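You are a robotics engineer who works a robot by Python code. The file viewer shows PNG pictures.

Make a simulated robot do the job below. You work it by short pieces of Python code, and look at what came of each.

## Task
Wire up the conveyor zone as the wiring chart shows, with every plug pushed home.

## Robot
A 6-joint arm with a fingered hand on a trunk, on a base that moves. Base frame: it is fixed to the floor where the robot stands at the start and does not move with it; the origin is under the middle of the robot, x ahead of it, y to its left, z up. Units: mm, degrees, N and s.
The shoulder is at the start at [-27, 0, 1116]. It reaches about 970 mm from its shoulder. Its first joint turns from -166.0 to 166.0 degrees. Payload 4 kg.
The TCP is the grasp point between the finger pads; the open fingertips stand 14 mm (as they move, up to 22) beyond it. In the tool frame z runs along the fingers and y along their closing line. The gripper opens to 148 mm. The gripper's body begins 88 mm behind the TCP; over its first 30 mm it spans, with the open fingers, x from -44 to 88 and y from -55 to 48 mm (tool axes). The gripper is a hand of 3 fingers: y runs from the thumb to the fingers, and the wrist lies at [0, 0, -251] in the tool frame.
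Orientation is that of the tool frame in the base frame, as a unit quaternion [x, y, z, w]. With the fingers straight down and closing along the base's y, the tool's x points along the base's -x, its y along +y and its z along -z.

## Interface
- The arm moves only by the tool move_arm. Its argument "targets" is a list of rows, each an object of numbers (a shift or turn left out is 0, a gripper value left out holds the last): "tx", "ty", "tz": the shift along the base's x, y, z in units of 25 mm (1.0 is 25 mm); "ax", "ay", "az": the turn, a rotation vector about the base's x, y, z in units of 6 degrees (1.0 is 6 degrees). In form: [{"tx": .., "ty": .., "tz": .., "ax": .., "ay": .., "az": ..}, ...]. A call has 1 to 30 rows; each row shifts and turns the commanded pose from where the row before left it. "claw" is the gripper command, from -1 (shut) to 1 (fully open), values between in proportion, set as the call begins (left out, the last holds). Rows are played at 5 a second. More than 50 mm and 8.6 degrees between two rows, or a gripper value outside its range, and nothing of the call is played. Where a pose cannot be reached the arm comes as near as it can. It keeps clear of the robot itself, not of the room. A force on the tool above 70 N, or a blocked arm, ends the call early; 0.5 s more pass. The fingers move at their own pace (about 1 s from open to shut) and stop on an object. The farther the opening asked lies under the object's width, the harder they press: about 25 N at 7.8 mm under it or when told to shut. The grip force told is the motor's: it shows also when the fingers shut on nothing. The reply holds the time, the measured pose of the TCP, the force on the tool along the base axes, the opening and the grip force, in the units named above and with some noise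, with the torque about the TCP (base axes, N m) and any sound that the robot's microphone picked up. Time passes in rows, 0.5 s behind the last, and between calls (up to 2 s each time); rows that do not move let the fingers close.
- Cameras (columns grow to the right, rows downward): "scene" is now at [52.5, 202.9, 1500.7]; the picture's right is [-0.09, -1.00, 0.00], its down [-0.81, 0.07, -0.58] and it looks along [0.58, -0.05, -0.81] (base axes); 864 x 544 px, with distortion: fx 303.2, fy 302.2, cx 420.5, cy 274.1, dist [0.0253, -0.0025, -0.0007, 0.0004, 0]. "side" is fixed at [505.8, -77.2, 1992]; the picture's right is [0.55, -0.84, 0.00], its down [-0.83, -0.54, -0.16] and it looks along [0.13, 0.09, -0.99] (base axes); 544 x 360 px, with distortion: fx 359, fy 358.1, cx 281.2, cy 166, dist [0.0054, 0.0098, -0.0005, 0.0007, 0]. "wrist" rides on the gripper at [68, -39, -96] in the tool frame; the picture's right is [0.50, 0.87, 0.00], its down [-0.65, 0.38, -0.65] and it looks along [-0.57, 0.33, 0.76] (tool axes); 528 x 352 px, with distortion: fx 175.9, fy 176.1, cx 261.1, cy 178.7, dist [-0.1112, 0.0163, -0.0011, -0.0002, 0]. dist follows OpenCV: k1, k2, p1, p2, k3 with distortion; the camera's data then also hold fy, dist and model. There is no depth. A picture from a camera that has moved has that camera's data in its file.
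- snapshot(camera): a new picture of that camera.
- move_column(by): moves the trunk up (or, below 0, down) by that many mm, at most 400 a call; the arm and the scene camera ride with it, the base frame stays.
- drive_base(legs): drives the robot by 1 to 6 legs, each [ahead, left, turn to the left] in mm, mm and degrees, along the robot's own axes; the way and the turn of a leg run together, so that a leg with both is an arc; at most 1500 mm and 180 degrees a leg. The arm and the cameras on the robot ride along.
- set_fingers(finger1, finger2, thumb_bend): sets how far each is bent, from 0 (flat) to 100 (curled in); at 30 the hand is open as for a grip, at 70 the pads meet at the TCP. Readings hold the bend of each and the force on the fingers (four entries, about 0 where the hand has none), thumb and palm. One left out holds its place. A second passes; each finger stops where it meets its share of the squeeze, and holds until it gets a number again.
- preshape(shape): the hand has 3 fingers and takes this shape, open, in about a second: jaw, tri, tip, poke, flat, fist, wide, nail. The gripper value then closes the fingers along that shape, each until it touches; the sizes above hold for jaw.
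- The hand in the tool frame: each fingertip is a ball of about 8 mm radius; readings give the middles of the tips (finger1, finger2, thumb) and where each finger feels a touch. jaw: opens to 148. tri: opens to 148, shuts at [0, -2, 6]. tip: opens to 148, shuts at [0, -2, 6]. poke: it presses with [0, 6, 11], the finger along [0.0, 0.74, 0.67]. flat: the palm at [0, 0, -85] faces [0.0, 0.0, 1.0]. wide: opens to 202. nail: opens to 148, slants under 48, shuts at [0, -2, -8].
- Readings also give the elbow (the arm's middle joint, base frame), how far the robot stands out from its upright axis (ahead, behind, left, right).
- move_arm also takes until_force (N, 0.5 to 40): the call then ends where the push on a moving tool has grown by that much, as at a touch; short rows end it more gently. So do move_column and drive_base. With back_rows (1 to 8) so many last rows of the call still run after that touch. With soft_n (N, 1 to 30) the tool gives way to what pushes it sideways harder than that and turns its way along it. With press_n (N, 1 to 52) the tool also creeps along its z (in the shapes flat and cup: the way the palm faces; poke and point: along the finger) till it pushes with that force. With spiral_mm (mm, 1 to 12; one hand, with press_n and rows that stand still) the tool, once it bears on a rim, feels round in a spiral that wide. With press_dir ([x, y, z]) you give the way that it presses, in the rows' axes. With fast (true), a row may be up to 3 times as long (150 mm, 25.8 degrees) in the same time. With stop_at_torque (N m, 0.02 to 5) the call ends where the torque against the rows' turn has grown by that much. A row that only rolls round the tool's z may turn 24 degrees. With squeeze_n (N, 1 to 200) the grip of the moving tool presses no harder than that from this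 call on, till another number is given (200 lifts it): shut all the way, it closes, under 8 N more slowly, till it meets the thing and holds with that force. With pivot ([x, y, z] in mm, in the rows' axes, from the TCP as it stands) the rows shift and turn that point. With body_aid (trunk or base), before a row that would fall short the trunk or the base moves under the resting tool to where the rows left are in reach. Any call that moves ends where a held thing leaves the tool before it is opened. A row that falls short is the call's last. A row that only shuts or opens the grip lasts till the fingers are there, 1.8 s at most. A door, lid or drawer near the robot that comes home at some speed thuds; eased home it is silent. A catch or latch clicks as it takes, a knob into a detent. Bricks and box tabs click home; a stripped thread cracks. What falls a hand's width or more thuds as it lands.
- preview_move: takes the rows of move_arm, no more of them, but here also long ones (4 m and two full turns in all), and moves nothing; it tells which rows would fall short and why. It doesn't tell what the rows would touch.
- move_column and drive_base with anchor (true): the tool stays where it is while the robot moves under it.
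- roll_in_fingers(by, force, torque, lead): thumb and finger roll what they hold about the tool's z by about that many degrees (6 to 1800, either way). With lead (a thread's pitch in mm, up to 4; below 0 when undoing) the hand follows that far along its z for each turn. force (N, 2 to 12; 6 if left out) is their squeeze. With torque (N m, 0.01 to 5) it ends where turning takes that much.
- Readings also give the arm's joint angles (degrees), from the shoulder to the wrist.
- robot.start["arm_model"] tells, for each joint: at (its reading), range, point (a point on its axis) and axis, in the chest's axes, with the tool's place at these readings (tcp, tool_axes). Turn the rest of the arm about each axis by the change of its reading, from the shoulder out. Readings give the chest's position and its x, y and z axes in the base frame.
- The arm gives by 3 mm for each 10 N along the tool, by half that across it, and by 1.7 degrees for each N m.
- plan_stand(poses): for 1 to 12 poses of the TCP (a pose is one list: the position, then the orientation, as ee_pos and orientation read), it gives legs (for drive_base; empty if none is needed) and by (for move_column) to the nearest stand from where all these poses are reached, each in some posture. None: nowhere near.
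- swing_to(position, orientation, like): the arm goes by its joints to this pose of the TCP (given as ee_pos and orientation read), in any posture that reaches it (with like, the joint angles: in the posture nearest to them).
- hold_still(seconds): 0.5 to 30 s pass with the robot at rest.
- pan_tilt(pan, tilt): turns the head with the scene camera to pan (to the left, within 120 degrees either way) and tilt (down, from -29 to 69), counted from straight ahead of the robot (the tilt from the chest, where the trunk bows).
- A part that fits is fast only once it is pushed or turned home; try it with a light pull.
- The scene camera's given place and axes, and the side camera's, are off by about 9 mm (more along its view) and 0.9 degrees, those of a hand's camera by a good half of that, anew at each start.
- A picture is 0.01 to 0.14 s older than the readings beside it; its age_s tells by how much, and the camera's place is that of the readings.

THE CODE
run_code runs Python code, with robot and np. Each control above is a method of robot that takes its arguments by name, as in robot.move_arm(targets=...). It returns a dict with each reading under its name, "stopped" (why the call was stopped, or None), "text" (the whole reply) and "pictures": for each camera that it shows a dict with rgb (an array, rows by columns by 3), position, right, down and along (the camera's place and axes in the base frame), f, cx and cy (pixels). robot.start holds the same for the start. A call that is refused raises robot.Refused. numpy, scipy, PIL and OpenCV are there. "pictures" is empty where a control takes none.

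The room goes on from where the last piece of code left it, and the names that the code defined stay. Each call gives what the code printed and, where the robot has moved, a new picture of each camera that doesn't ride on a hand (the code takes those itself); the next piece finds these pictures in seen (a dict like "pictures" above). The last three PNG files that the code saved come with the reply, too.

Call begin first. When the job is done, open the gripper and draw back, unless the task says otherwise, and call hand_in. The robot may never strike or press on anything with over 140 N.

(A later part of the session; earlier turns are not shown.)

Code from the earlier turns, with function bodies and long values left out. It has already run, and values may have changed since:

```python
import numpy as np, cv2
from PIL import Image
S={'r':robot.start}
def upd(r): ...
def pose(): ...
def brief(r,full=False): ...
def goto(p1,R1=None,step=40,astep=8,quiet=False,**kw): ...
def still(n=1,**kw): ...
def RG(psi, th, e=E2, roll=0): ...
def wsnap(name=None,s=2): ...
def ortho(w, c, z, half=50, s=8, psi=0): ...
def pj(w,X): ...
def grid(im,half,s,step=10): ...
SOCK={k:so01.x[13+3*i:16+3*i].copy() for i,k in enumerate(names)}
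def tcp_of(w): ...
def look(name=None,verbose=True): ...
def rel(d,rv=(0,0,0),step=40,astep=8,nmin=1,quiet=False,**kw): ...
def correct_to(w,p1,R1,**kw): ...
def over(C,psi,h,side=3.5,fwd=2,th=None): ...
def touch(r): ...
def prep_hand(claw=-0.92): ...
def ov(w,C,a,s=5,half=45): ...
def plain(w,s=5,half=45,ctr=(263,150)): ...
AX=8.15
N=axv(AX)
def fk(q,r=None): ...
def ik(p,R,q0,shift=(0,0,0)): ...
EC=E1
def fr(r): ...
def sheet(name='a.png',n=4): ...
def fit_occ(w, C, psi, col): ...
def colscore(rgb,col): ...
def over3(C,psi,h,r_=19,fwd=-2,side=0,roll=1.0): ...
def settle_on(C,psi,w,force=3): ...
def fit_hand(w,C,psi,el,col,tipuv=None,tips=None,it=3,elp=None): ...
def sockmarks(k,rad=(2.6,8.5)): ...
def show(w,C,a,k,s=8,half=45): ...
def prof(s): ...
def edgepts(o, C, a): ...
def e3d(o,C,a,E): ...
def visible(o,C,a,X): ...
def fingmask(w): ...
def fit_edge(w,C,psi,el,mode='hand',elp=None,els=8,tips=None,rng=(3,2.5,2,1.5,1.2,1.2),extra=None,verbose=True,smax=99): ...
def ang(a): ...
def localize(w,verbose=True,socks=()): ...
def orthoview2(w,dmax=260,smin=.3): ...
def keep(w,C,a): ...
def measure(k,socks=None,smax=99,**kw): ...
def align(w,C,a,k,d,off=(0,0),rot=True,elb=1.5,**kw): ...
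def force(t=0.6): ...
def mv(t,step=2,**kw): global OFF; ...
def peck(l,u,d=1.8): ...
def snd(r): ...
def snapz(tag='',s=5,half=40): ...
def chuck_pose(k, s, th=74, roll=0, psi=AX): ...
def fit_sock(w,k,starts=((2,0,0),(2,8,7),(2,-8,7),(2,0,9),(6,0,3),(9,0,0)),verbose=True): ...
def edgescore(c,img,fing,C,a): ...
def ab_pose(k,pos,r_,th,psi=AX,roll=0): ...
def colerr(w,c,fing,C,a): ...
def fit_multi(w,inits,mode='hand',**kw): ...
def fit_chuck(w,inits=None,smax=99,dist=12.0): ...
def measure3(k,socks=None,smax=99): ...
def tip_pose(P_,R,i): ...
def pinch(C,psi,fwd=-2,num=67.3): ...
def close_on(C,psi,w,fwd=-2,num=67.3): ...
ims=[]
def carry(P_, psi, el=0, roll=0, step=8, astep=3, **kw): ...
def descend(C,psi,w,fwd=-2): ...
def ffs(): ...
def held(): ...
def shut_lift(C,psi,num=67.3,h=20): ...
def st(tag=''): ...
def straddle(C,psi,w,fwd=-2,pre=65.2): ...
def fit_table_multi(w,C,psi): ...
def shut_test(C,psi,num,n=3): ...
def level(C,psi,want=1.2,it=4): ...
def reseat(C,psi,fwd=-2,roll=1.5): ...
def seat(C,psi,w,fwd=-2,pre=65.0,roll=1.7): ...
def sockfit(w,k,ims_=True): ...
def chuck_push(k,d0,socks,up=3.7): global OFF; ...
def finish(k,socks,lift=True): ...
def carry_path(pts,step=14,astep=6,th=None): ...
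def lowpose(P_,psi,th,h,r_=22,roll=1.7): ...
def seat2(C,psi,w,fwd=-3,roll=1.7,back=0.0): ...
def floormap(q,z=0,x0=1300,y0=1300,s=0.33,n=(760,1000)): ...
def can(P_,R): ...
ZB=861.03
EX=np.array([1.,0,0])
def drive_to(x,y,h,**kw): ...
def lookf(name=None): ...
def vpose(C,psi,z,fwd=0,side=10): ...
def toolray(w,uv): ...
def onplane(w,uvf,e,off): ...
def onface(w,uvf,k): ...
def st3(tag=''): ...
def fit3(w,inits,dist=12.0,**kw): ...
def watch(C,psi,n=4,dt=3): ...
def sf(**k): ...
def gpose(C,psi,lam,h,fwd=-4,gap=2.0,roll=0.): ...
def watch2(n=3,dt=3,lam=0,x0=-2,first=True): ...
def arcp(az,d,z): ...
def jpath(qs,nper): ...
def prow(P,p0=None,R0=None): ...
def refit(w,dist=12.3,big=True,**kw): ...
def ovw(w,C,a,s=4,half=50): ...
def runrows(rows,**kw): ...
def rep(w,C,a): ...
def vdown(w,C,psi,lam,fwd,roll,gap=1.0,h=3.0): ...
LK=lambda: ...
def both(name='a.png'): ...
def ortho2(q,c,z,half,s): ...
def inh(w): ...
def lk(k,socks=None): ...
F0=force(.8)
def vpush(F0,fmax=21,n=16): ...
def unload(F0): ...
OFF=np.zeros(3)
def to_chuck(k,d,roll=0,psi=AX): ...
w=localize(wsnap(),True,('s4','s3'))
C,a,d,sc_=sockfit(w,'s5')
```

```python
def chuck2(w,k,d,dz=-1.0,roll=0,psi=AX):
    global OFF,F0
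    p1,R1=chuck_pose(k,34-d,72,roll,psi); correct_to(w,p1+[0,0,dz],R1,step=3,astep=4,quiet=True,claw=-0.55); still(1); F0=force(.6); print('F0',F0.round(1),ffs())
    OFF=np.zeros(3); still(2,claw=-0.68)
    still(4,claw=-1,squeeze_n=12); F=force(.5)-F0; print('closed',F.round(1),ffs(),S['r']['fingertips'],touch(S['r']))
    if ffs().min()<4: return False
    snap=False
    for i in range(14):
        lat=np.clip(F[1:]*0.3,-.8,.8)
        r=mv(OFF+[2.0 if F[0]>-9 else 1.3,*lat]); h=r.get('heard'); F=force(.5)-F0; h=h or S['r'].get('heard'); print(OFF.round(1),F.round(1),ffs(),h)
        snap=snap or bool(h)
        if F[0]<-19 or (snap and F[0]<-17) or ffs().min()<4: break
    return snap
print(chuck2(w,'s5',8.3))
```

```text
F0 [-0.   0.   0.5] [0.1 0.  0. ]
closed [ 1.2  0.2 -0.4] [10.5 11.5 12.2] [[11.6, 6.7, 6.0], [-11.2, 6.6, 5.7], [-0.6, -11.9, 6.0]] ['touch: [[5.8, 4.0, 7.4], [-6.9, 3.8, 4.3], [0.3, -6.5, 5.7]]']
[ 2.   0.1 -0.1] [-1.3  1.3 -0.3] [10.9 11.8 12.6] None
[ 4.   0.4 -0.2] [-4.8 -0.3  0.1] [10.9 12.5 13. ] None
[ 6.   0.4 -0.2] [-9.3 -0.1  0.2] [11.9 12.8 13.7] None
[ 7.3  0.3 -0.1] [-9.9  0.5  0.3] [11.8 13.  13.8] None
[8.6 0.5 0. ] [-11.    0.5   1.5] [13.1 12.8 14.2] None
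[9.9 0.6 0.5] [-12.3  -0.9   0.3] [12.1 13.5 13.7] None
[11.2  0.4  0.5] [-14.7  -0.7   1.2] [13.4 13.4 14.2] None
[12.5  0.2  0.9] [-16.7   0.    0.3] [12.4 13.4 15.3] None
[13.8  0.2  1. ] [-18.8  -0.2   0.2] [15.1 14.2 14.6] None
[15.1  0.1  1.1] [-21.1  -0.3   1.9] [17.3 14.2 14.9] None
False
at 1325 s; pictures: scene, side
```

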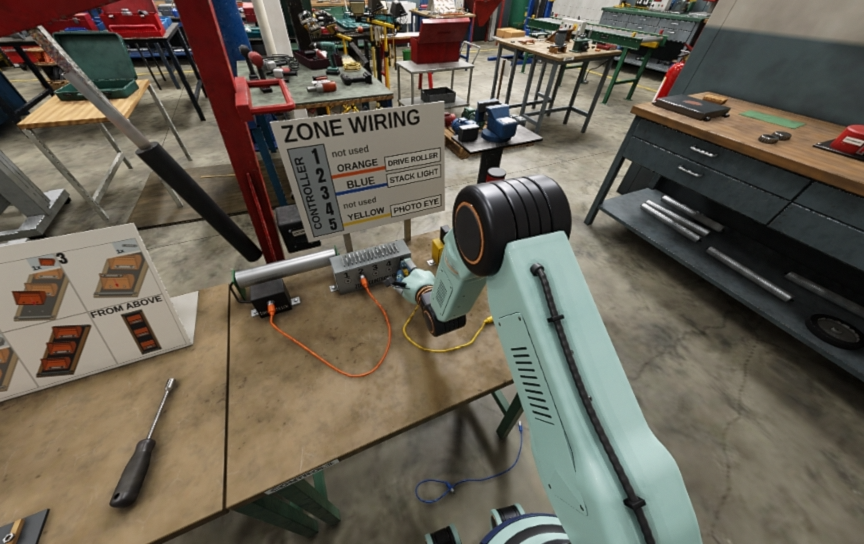

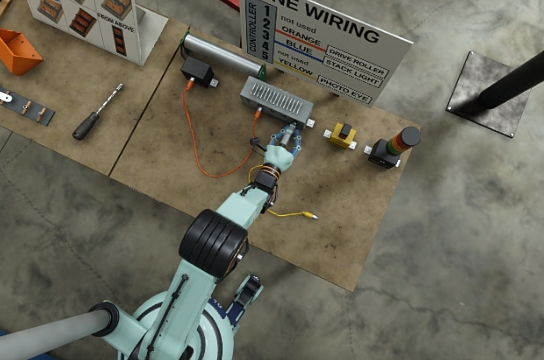

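```python
unload(F0); still(3,claw=-0.55); st3('open')
w=localize(wsnap(),True,('s4','s3')); ims.clear(); C,a,d,sc_=sockfit(w,'s5')
mv(OFF+[-6,0,0],step=3); still(2,claw=-0.45)
p1,R1=chuck_pose('s5',34,50); goto(p1+[0,0,30],R1,step=8,astep=5,quiet=True); print(ffs())
p1=SOCK['s5']-N*52+[0,0,28]; goto(p1,RG(AX,22,EX,0),step=10,astep=6,quiet=True); still(1)
w=localize(wsnap(),True,('s4','s3')); C,a,d,sc_=sockfit(w,'s5'); sheet('a.png',1)
Image.fromarray(w['rgb'][::-1,::-1]).resize((1056,704),Image.BICUBIC).save('w.png')
```

```text
[12.1  0.1  1.5] [-14.9   0.4  -0.3] None
[9.1 0.2 1.4] [-9.1 -0.6 -1. ] None
[6.1 0.1 1.2] [-3.2  0.9 -1. ] None
[4.9 0.3 0.9] [-0.7  0.5  1.7] None
open 1331.6 F [0.4, 0.4, -0.3] ff [0.  0.  0.1] bend [61.0, 61.0, 61.0] tips [[21.0, 13.5, 6.2], [-21.3, 12.1, 5.4], [-0.6, -25.3, 6.1]] z [73.3 38.  37. ] None
loc n 7 ['s4'] e [ 1.14  0.17  0.39 -0.03 -0.09  0.1 ] sock res [-0.04 -0.04]
s5 pin depth 9.8 psi 10.4 el 1.2 score 2.10
[0.  0.1 0. ]
loc n 51 ['s4', 's3'] e [ 0.1  -1.13 -0.55  0.16 -0.02 -0.06] sock res [-0.13  0.07 -0.06  0.12]
s5 pin depth 10.4 psi 10.4 el 3.5 score 1.81
at 1337 s; pictures: scene, side, a.png, w.png
```

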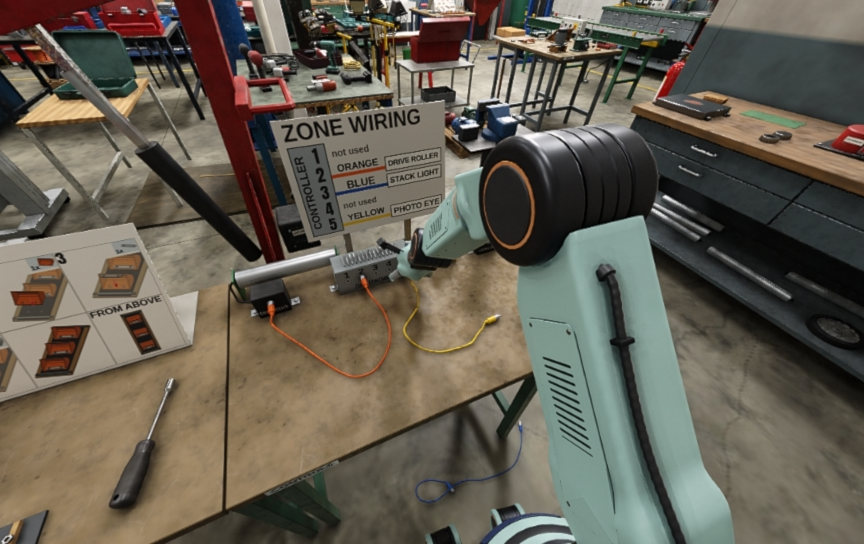

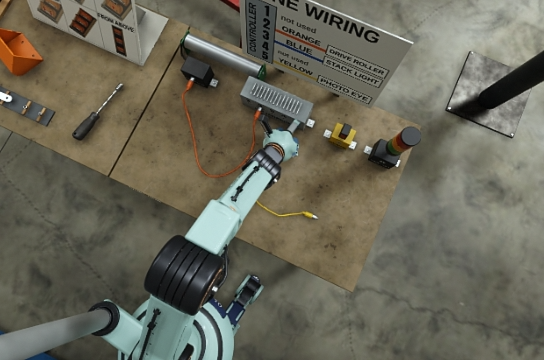

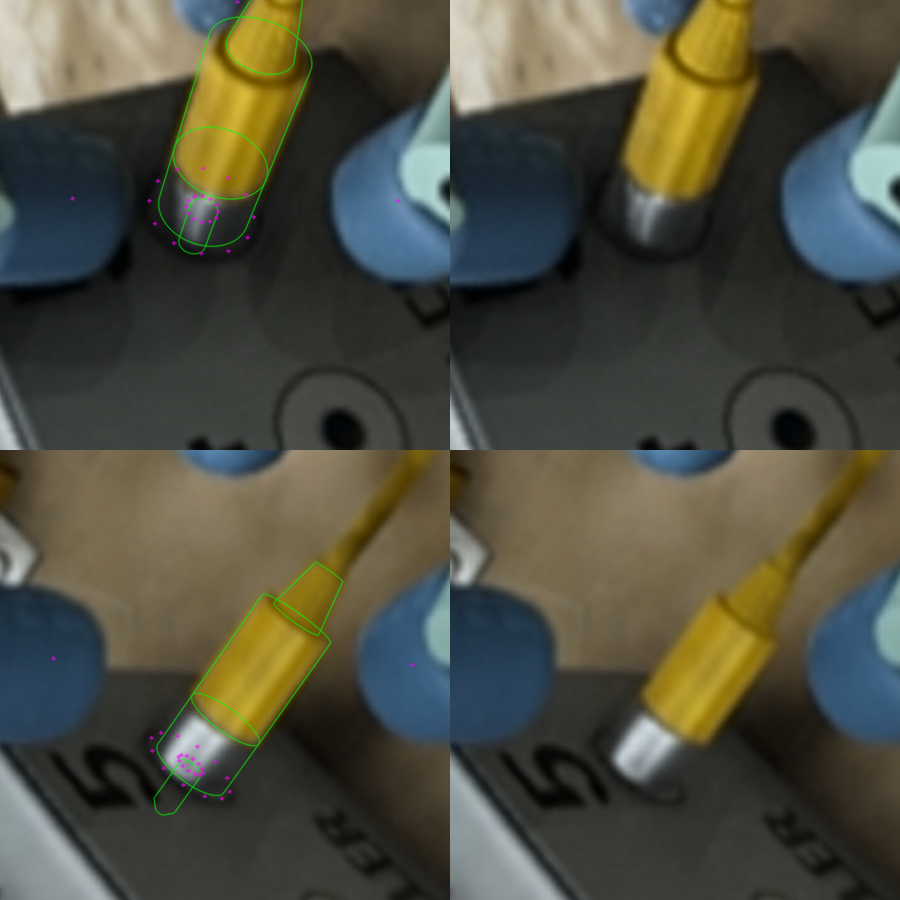

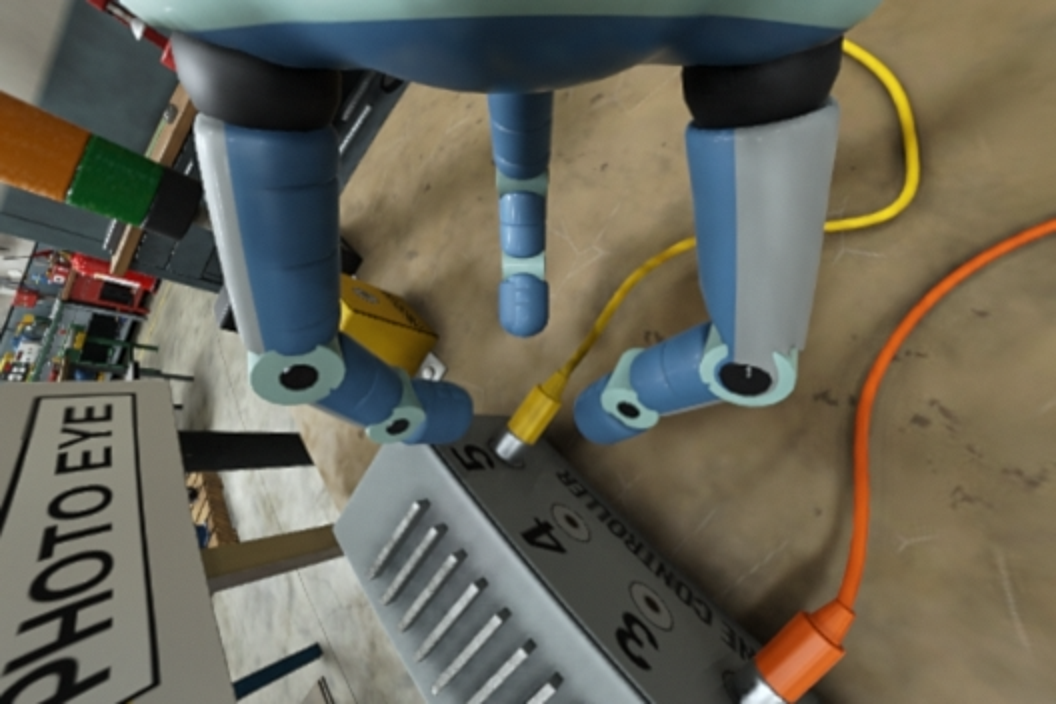

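```python
rel(-N*30+[0,0,50],step=15,quiet=True,squeeze_n=200)
sf(finger1=72,finger2=72,thumb_bend=57)
s_=robot.snapshot(camera='side')['pictures']['side']; Image.fromarray(ortho2(s_,(620,-100),ZB+7,200,2)).save('b.png')
q0=np.array(S['r']['joint angles']); p,R=pose(); sh=p-fk(q0)[0]; print(q0)
C=np.array([595,-140,ZB+7.3]); psi=-70
p1,R1=gpose(C,psi,20,45,fwd=-3,gap=1,roll=3); print(ik(p1,R1,q0+[0,0,0,0,0,0,70],sh))
```

```text
{'finger1': 72, 'finger2': 72, 'thumb_bend': 57} [71.0, 71.0, 56.0] [[7.6, 3.0, 5.2], [-6.6, 3.2, 5.3], [-0.3, -33.6, 6.2]] [0.  0.1 0.1]
[ -5.5  25.2   0.  107.6  20.7   0.   48.5]
(array([  7.1 ,  22.34,   0.  , 114.85, 144.62, -27.33,   4.26]), np.float64(3.529963862676131e-13))
at 1339 s; pictures: scene, side, b.png
```

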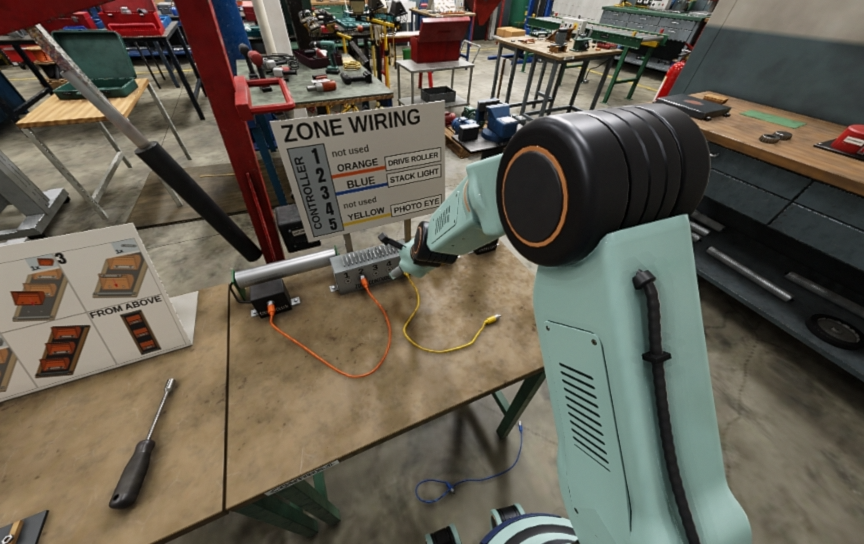

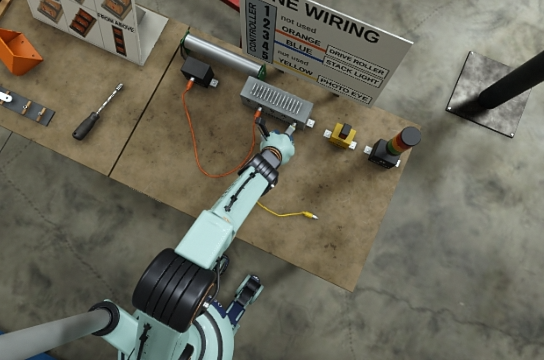

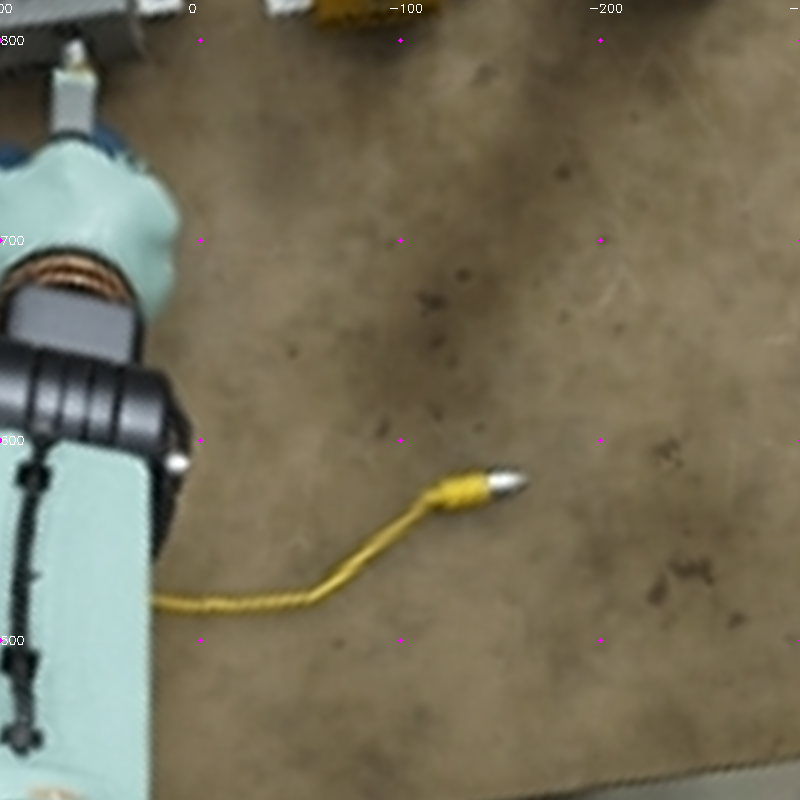

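```python
C=np.array([578,-135,ZB+7.3]); psi=-80
pe=SOCK['eye']-N*60+[0,0,8]; Re=RG(AX,22,EX,3)
for lam in (20,0):
  p1,R1=gpose(C,psi,lam,0,fwd=-3,gap=1,roll=3)
  for qi in ([7,22,0,115,144,-27,4],[7,22,0,115,-35,27,170],[7,22,0,115,0,20,150]):
    q=np.array(qi,float); print('lam',lam)
    for t in np.linspace(0,1,7):
        q,e=ik(p1*(1-t)+pe*t+[0,0,20*np.sin(np.pi*t)],RG(psi*(1-t)+AX*t,lam*(1-t)+22*t,EX,3),q,sh); print('  ',q.round(0)[[0,1,3,4,5,6]],round(e,1))
```

```text
lam 20
   [  5.  27. 116. 137. -27.  24.] 0.0
   [  5.  26. 114. 140. -24.   7.] 0.0
   [  6.  26. 111. 147. -21. -15.] 0.0
   [  7.  27. 107. 160. -19. -43.] 0.0
   [  9.  29. 102. 178. -20. -75.] 0.0
   [  10.   33.   95.  194.  -24. -104.] 0.0
   [  11.   38.   86.  203.  -31. -126.] 0.0
lam 20
   [  5.  27. 116. -43.  27. 204.] 0.0
   [  5.  26. 114. -40.  24. 187.] 0.0
   [  6.  26. 111. -33.  21. 165.] 0.0
   [  7.  27. 107. -20.  19. 137.] 0.0
   [  9.  29. 102.  -2.  20. 105.] 0.0
   [10. 33. 95. 14. 24. 76.] 0.0
   [11. 38. 86. 23. 31. 54.] 0.0
lam 20
   [  5.  27. 116. -43.  27. 204.] 0.0
   [  5.  26. 114. -40.  24. 187.] 0.0
   [  6.  26. 111. -33.  21. 165.] 0.0
   [  7.  27. 107. -20.  19. 137.] 0.0
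   [  9.  29. 102.  -2.  20. 105.] 0.0
   [10. 33. 95. 14. 24. 76.] 0.0
   [11. 38. 86. 23. 31. 54.] 0.0
lam 0
   [ 16.  29. 110. 187. -31. -31.] 0.0
   [ 13.  29. 105. 181. -33. -38.] 0.0
   [ 11.  29. 102. 178. -34. -49.] 0.0
   [ 10.  30.  98. 178. -32. -62.] 0.0
   [ 10.  32.  95. 182. -30. -80.] 0.0
   [  10.   34.   91.  191.  -29. -102.] 0.0
   [  11.   38.   86.  203.  -31. -126.] 0.0
lam 0
   [ 16.  29. 110.   7.  31. 149.] 0.0
   [ 13.  29. 105.   1.  33. 142.] 0.0
   [ 11.  29. 102.  -2.  34. 131.] 0.0
   [ 10.  30.  98.  -2.  32. 118.] 0.0
   [ 10.  32.  95.   2.  30. 100.] 0.0
   [10. 34. 91. 11. 29. 78.] 0.0
   [11. 38. 86. 23. 31. 54.] 0.0
lam 0
   [ 16.  29. 110.   7.  31. 149.] 0.0
   [ 13.  29. 105.   1.  33. 142.] 0.0
   [ 11.  29. 102.  -2.  34. 131.] 0.0
   [ 10.  30.  98.  -2.  32. 118.] 0.0
   [ 10.  32.  95.   2.  30. 100.] 0.0
   [10. 34. 91. 11. 29. 78.] 0.0
   [11. 38. 86. 23. 31. 54.] 0.0
at 1339 s; pictures: none, as the robot has not moved
```

```python
sf(finger1=69.5,finger2=69.5,thumb_bend=57)
q0=np.array(S['r']['joint angles']); p,R=pose(); sh=p-fk(q0)[0]
p1,R1=gpose(C,psi,0,50,fwd=3,gap=1,roll=3); qa,e=ik(p1,R1,[16,29,0,110,7,31,149],sh)
P=jpath([q0,qa],[16]); print([tuple(pp.round(0).astype(int).tolist()) for pp,RR in P[::3]])
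r=runrows(prow(P)); brief(r,True)
w=look(); Image.fromarray(grid(ortho(w,C,ZB+7.3,60,6,0),60,6,10)).save('a.png')
```

```text
{'finger1': 69.5, 'finger2': 69.5, 'thumb_bend': 57} [69.0, 69.0, 56.0] [[7.4, 5.7, 7.0], [-8.6, 5.5, 6.4], [-0.3, -33.6, 6.2]] [0.1 0.  0.1]
[(726, 41, 964), (703, 3, 950), (675, -35, 939), (643, -72, 931), (607, -107, 927), (568, -140, 927)]
t 1343.4 pos [567.6, -140.4, 926.8] q [0.765, -0.644, 0.017, -0.021] F [-0.1, 0.0, -0.4] T [-0.03, -0.03, 0.04] w 24.2 gf 0.0 stop None
   bend [69.0, 69.0, 56.0] ff [0.1, 0.1, 0.1, 0.0, 0.1, 0.0] tips [[7.4, 5.7, 7.0], [-8.6, 5.5, 6.4], [-0.3, -33.6, 6.2]] J [16.6, 23.7, 0.0, 108.2, 6.1, 37.8, 149.1]
loc n 67 [] e [-1.   -0.47 -0.58 -0.06  0.01 -0.  ] sock res []
at 1344 s; pictures: scene, side, a.png
```

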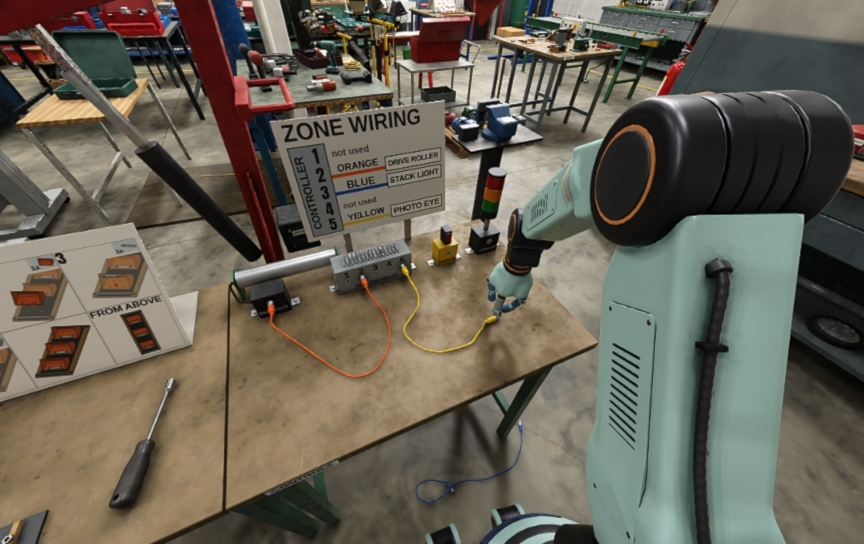

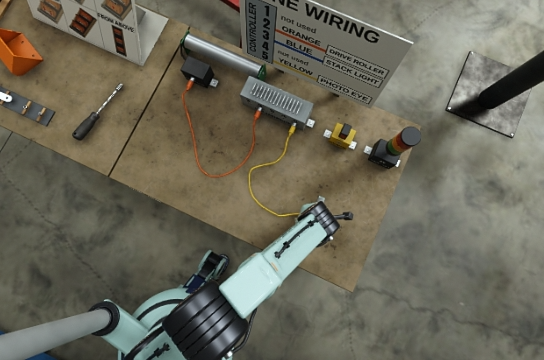

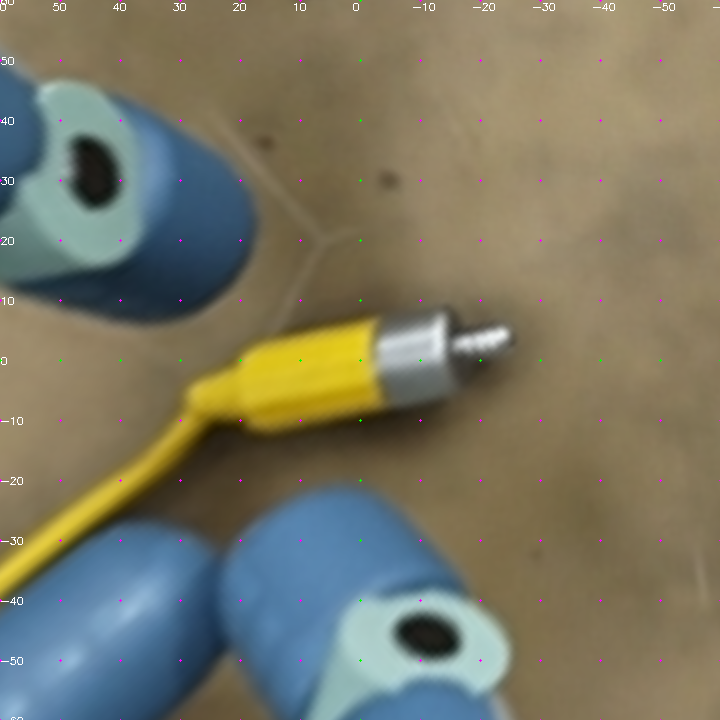

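```python
C,a=fit_table_multi(w,np.array([576,-127,ZB+7.3]),-80); psi=ang(a)[0]
p1,R1=gpose(C,psi,0,17,fwd=3,gap=1,roll=3); correct_to(w,p1,R1,step=10,quiet=True); still(1)
w=look(); C,a=fit_table_multi(w,C,psi); psi=ang(a)[0]; rep(w,C,a)
ims.clear(); w,C,a=vdown(w,C,psi,0,3,3); psi=ang(a)[0]; print(touch(S['r']))
if ffs()[2]<.5:
    sf(thumb_bend=69); still(3); st3('closed'); print(touch(S['r']))
    w,C,a=watch2(1,lam=0,x0=-3)
sheet('a.png',2)
```

```text
scores [1.84, 1.83, 1.83, 1.82, 1.7, 1.69]
C [ 575.38 -129.45  868.29] psi -79.1 el -0.1 tips axial [0.7 9.7] dist [53.5, 59.6] up [51.7 54. ] n 187 rms 0.39 sd [0.1 0.1 0.1 0.3 0.2]
loc n 88 [] e [-0.87  0.28 -1.24 -0.02  0.02 -0.  ] sock res []
   scores [1.79, 1.79, 1.79, 1.79, 1.79, 1.75]
C [ 575.38 -129.44  868.3 ] psi -79.5 el -0.1 tips axial [-5.7  2.4] dist [24.9, 30.9] up [18.7 21. ] n 185 rms 0.32 sd [0.1 0.1 0.1 0.3 0.2]
   axial [10.3 -5.7  2.4] left [-16.5 -16.4  22.7] z [25.4 26.  28.3]
ff [0.  0.  0.1]
[564.8, -134.3, 878.0] [ 0.22 -0.04  0.02] [0.  0.  0.1]
[564.8, -134.3, 878.0] [-0.11 -0.1  -0.07] [0. 0. 0.]
[565.3, -132.7, 876.3] [ 0.08 -0.1   0.12] [0.  0.1 0.1]
[565.3, -133.3, 875.0] [0.14 0.28 0.22] [0.1 0.1 0. ]
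[564.1, -134.9, 875.5] [ 0.09 -0.36  0.14] [0.1 0.1 0. ]
[564.1, -134.8, 875.4] [0.11 0.45 2.54] [1.3 1.7 0. ]
down 1353.6 F [0.3, 1.0, 3.3] ff [1.1 1.9 0.1] bend [69.0, 69.0, 56.0] tips [[8.7, 5.5, 5.8], [-8.2, 4.6, 5.8], [-0.3, -33.6, 6.2]] z [ 8.5  8.5 10.1] None
   scores [1.94, 1.94, 1.93, 1.8, 1.76, 1.7]
C [ 575.34 -129.43  868.3 ] psi -79.5 el -0.1 tips axial [-5.4  2.2] dist [15.3, 23.1] up [0.9 2.5] n 169 rms 0.37 sd [0.1 0.1 0.1 0.2 0.2]
   axial [11.5 -5.4  2.2] left [-16.  -15.3  23. ] z [8.1 8.2 9.8]
['touch: [[4.3, 9.0, 14.6], [-4.3, 7.8, 14.9], -]']
{'thumb_bend': 69} [67.0, 67.0, 69.0] [[8.5, 10.1, 6.7], [-8.3, 10.2, 7.6], [0.0, -14.1, 8.0]] [ 8.6 21.3 22. ]
closed 1356.0 F [0.2, -0.3, 4.2] ff [12.1  9.8 25.2] bend [69.0, 68.0, 68.0] tips [[7.8, 8.3, 7.3], [-9.7, 8.4, 5.7], [0.1, -15.4, 8.1]] z [6.9 8.5 7.5] None
['touch: [[7.6, 3.4, 7.2], [-10.0, 2.1, 7.7], [0.0, -12.1, 9.2]]']
hold 1356.5 F [-0.6, 0.1, 4.8] ff [12.4 10.6 24.1] bend [69.0, 68.0, 68.0] tips [[7.1, 7.9, 5.8], [-9.2, 6.4, 5.8], [0.1, -15.4, 8.1]] z [8.4 8.5 7.4] None
   scores [1.37, 1.36, 1.35, 1.35, 1.32, 1.32]
C [ 567.59 -128.26  864.73] psi -80.4 el -6.1 tips axial [-4.   4.9] dist [10.9, 13.1] up [5.1 4. ] n 122 rms 0.33 sd [0.3 0.5 0.8 0.4 1.2]
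   in tool [-5.5 -3.1 11.5] lam 6.1 yaw -1.6 axial [12.2 -4.   4.9] above [7.  5.2 3.9]
at 1356 s; pictures: scene, side, a.png
```

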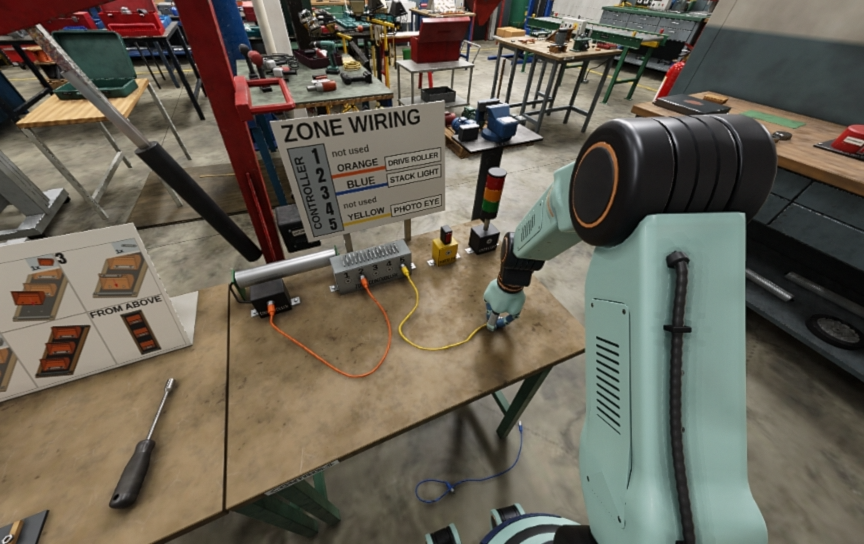

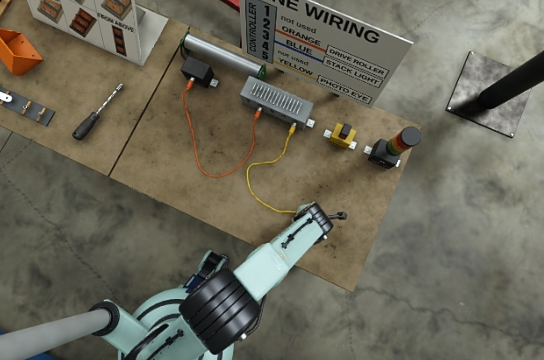

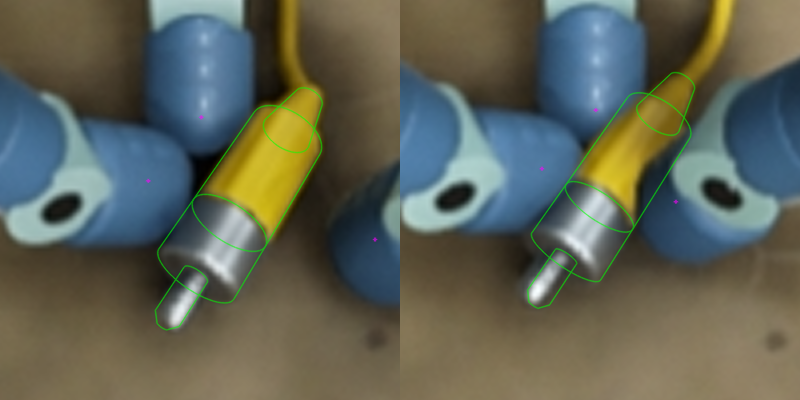

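```python
rel([0,0,18],step=6,quiet=True)
goto([650,-150,ZB+35],RG(-35,0,EX,3),step=10,astep=5); goto([722,-108,ZB+35],RG(14,8,EX,3),step=10,astep=5); still(2); print(ffs(),touch(S['r']))
w=look('w.png'); q,s_=both()
```

```text
t 1359.5 pos [651.0, -149.9, 895.5] q [0.953, -0.303, 0.006, -0.021] F [0.4, 0.0, -0.1] T [0.03, 0.03, 0.0] w 9.9 gf 20.2 stop None
t 1361.9 pos [722.3, -107.1, 896.9] q [0.99, 0.12, 0.066, -0.036] F [0.6, 0.0, -0.4] T [0.04, 0.01, 0.01] w 9.9 gf 20.4 stop None
[10.7  9.6 20.4] ['touch: [[7.4, 2.9, 8.0], [-10.1, 1.1, 7.8], [-0.1, -10.8, 8.8]]']
loc n 72 [] e [-0.46 -0.82 -0.41 -0.01  0.03 -0.01] sock res []
at 1363 s; pictures: scene, side, w.png, a.png
```

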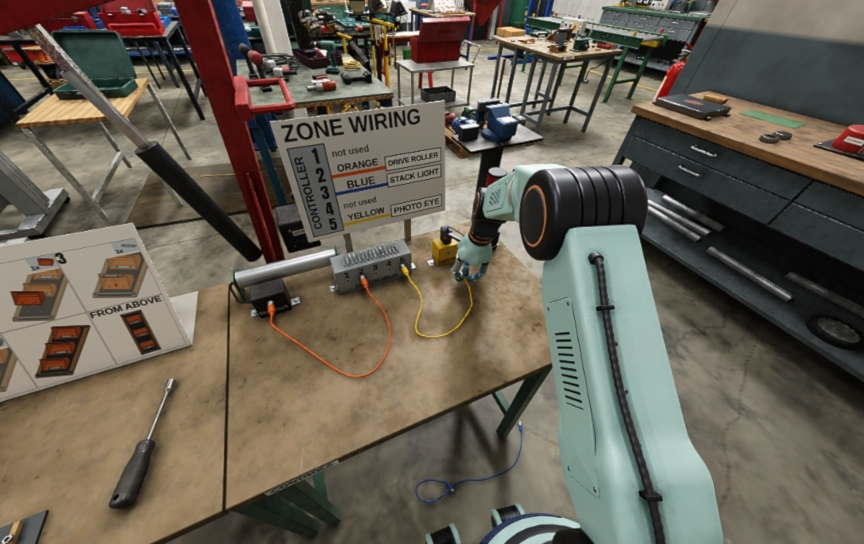

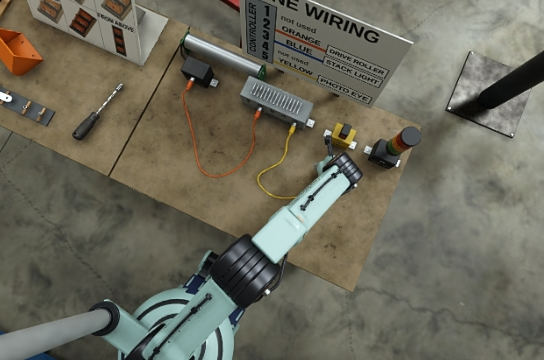

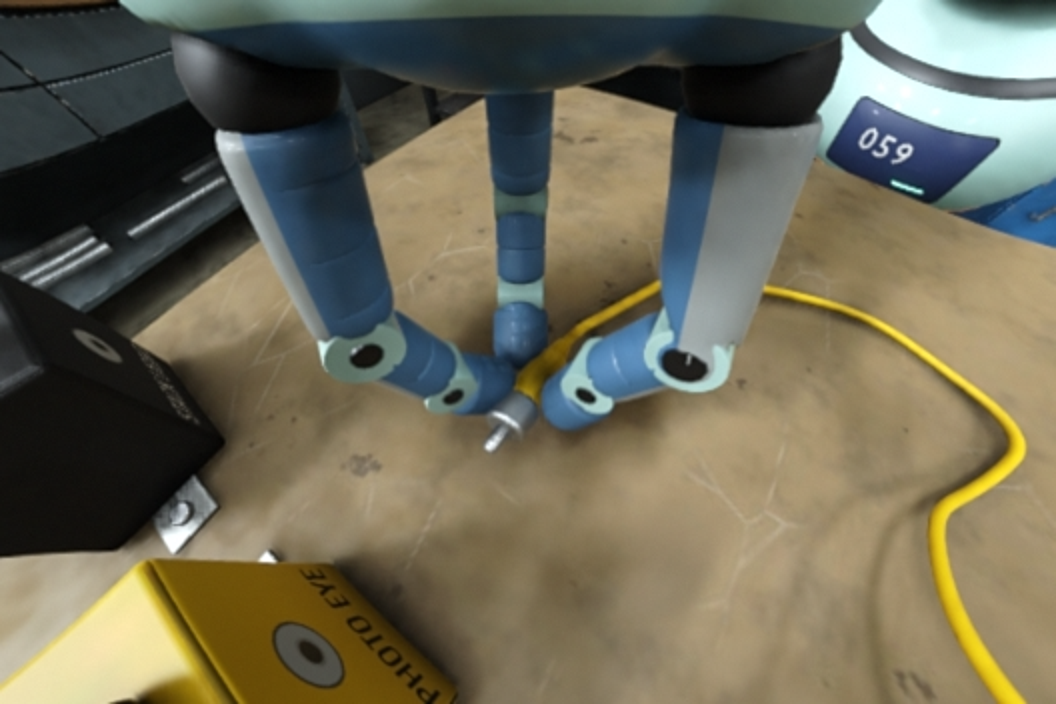

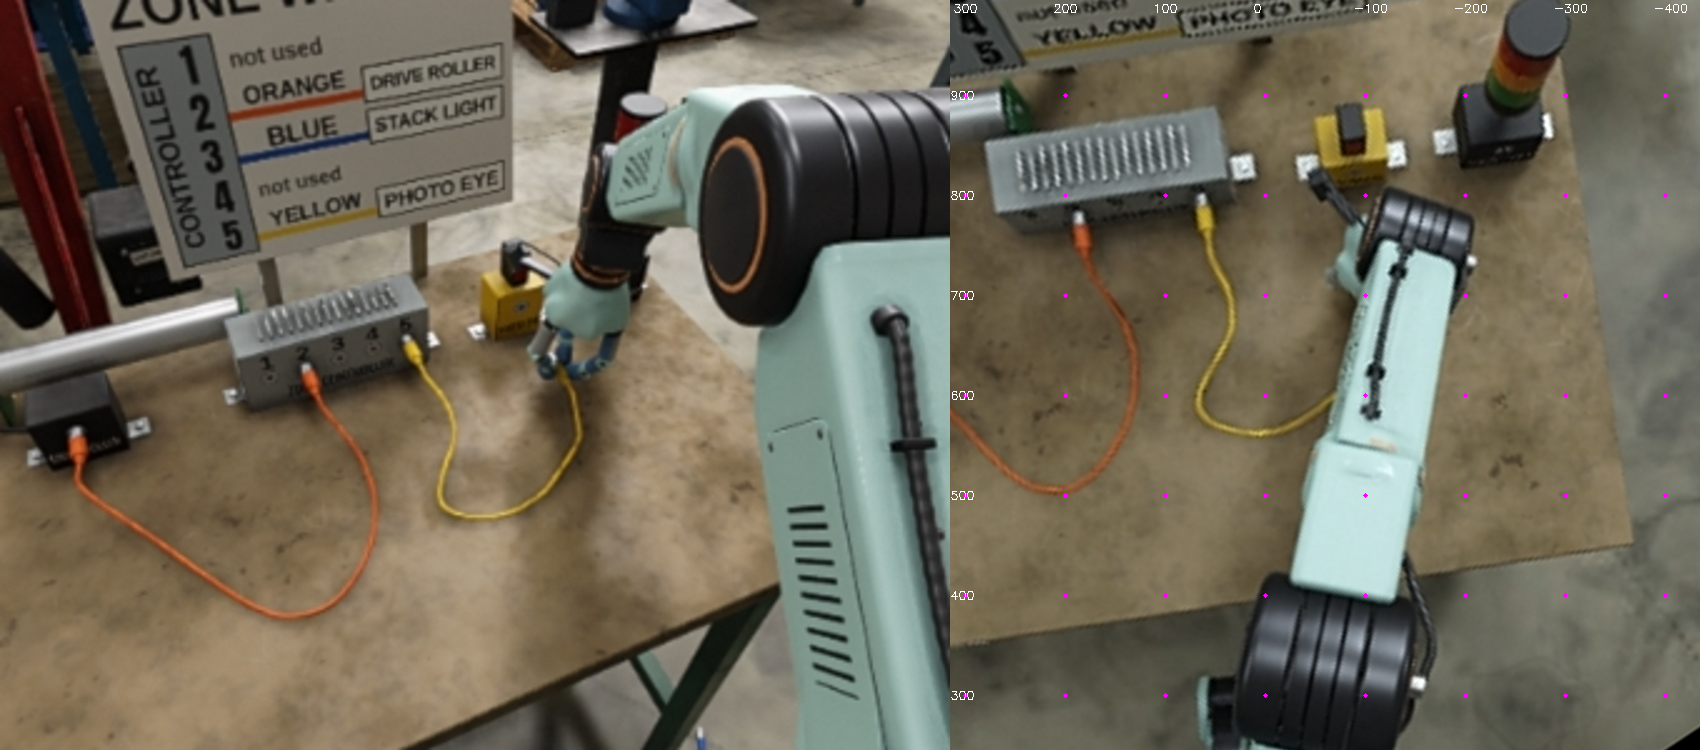

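```python
R1=RG(10,12,EX,3); T=np.array(S['r']['fingertips'])
tgt=np.array([716,-108,ZB+8.7+4-R1.apply(T[1])[2]]); correct_to(w,tgt,R1,step=5); still(2); st3('low')
sf(finger1=69.5,finger2=69.5,thumb_bend=57); st3('open'); upd(robot.hold_still(seconds=1))
w=look(); p,R=tcp_of(w); psi=8
C,a=fit_multi(w,[(np.r_[(p+R.apply([-5,v,9]))[:2],ZB+7.3],psi+dp,0) for v in (-8,-12,-16,-20) for dp in (-12,0,10)],'table'); psi=ang(a)[0]; rep(w,C,a)
Image.fromarray(np.hstack([ov(w,C,a,6,50),plain(w,3,100)])).save('a.png')
```

```text
t 1364.2 pos [714.7, -109.9, 882.9] q [0.99, 0.088, 0.103, -0.038] F [0.1, 0.0, 0.4] T [-0.01, 0.01, 0.03] w 9.5 gf 20.2 stop None
low 1364.7 F [-0.3, -0.4, -0.4] ff [10.6  9.8 20.3] bend [69.0, 68.0, 68.0] tips [[7.1, 7.9, 5.8], [-9.2, 6.4, 5.8], [0.1, -15.4, 8.1]] z [17.1 13.8 14.8] None
{'finger1': 69.5, 'finger2': 69.5, 'thumb_bend': 57} [69.0, 69.0, 55.0] [[9.4, 3.8, 6.4], [-8.0, 5.7, 6.3], [0.8, -36.0, 5.7]] [0.1 0.1 0.1]
open 1366.0 F [1.3, -1.1, 1.5] ff [0.1 0.1 0.1] bend [69.0, 69.0, 55.0] tips [[9.4, 3.8, 6.4], [-8.0, 5.7, 6.3], [0.8, -36.0, 5.7]] z [17.3 13.6 18.4] None
loc n 52 [] e [-1.71  0.44 -0.28  0.05 -0.02  0.19] sock res []
   scores [0.15, -0.45, -0.53, -0.89, -1.28, -1.42]
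C [708.42 -86.11 868.28] psi -3.6 el 0.0 tips axial [3.5 1.1] dist [29.3, 15.5] up [ 5.8 10.1] n 153 rms 0.44 sd [0.1 0.1 0.1 0.4 0.2]
   axial [18.5  3.5  1.1] left [-23.7 -28.8  11.8] z [17.  13.  17.4]
at 1368 s; pictures: scene, side, a.png
```

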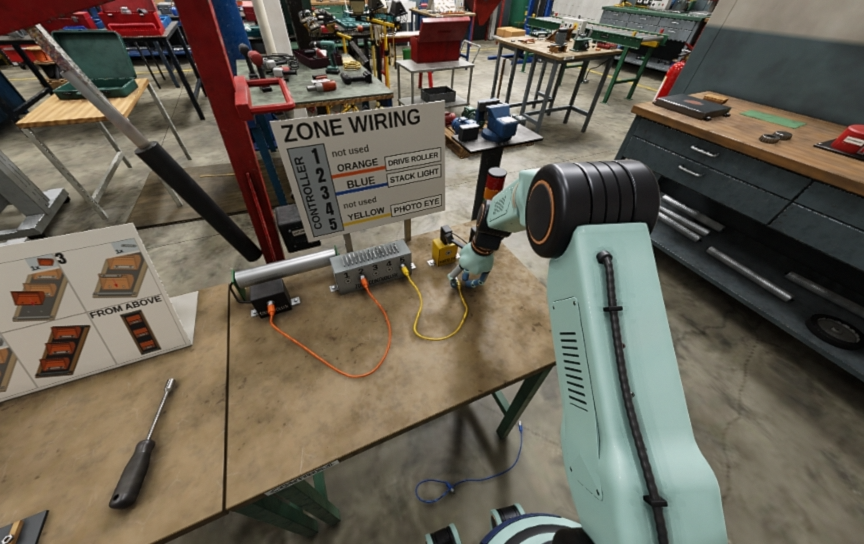

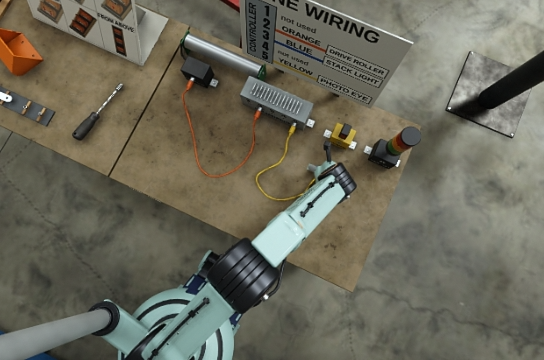

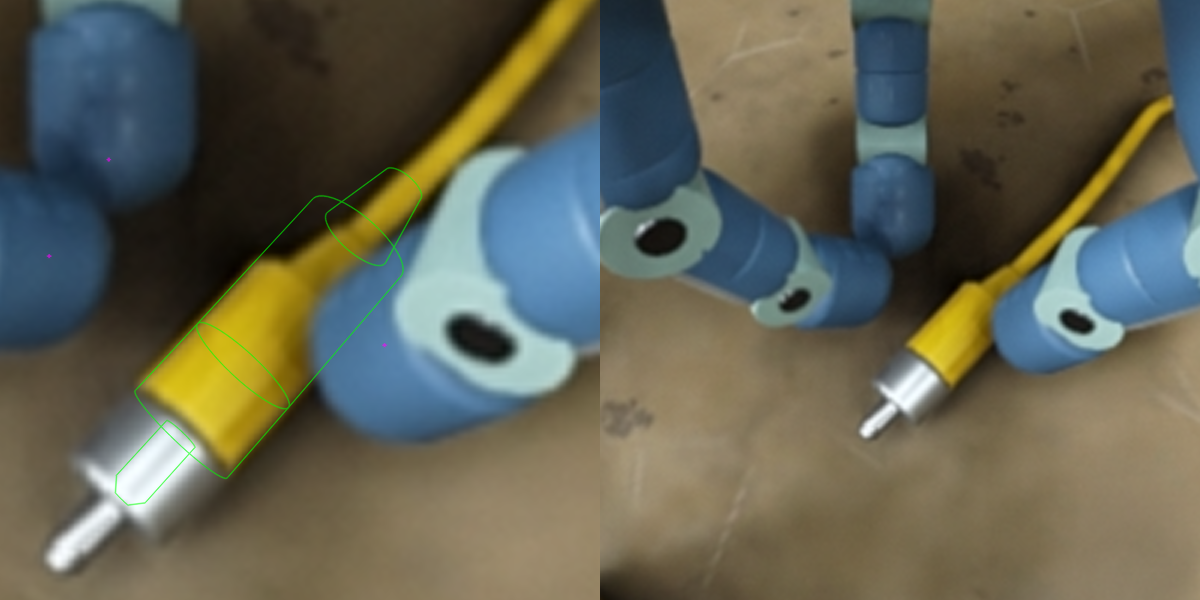

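```python
rel([0,6,24],step=4,quiet=True); sf(finger1=72,finger2=72,thumb_bend=57); upd(robot.hold_still(seconds=1.5))
w=look(); Image.fromarray(grid(ortho(w,(720,-85),ZB+7.3,60,6,0),60,6,10)).save('a.png')
```

```text
{'finger1': 72, 'finger2': 72, 'thumb_bend': 57} [71.0, 71.0, 56.0] [[5.5, 2.7, 5.1], [-6.8, 3.1, 4.4], [-0.2, -34.4, 5.9]] [0.1 0.  0. ]
loc n 62 [] e [-1.03 -0.03 -0.56  0.14 -0.05  0.09] sock res []
at 1372 s; pictures: scene, side, a.png
```

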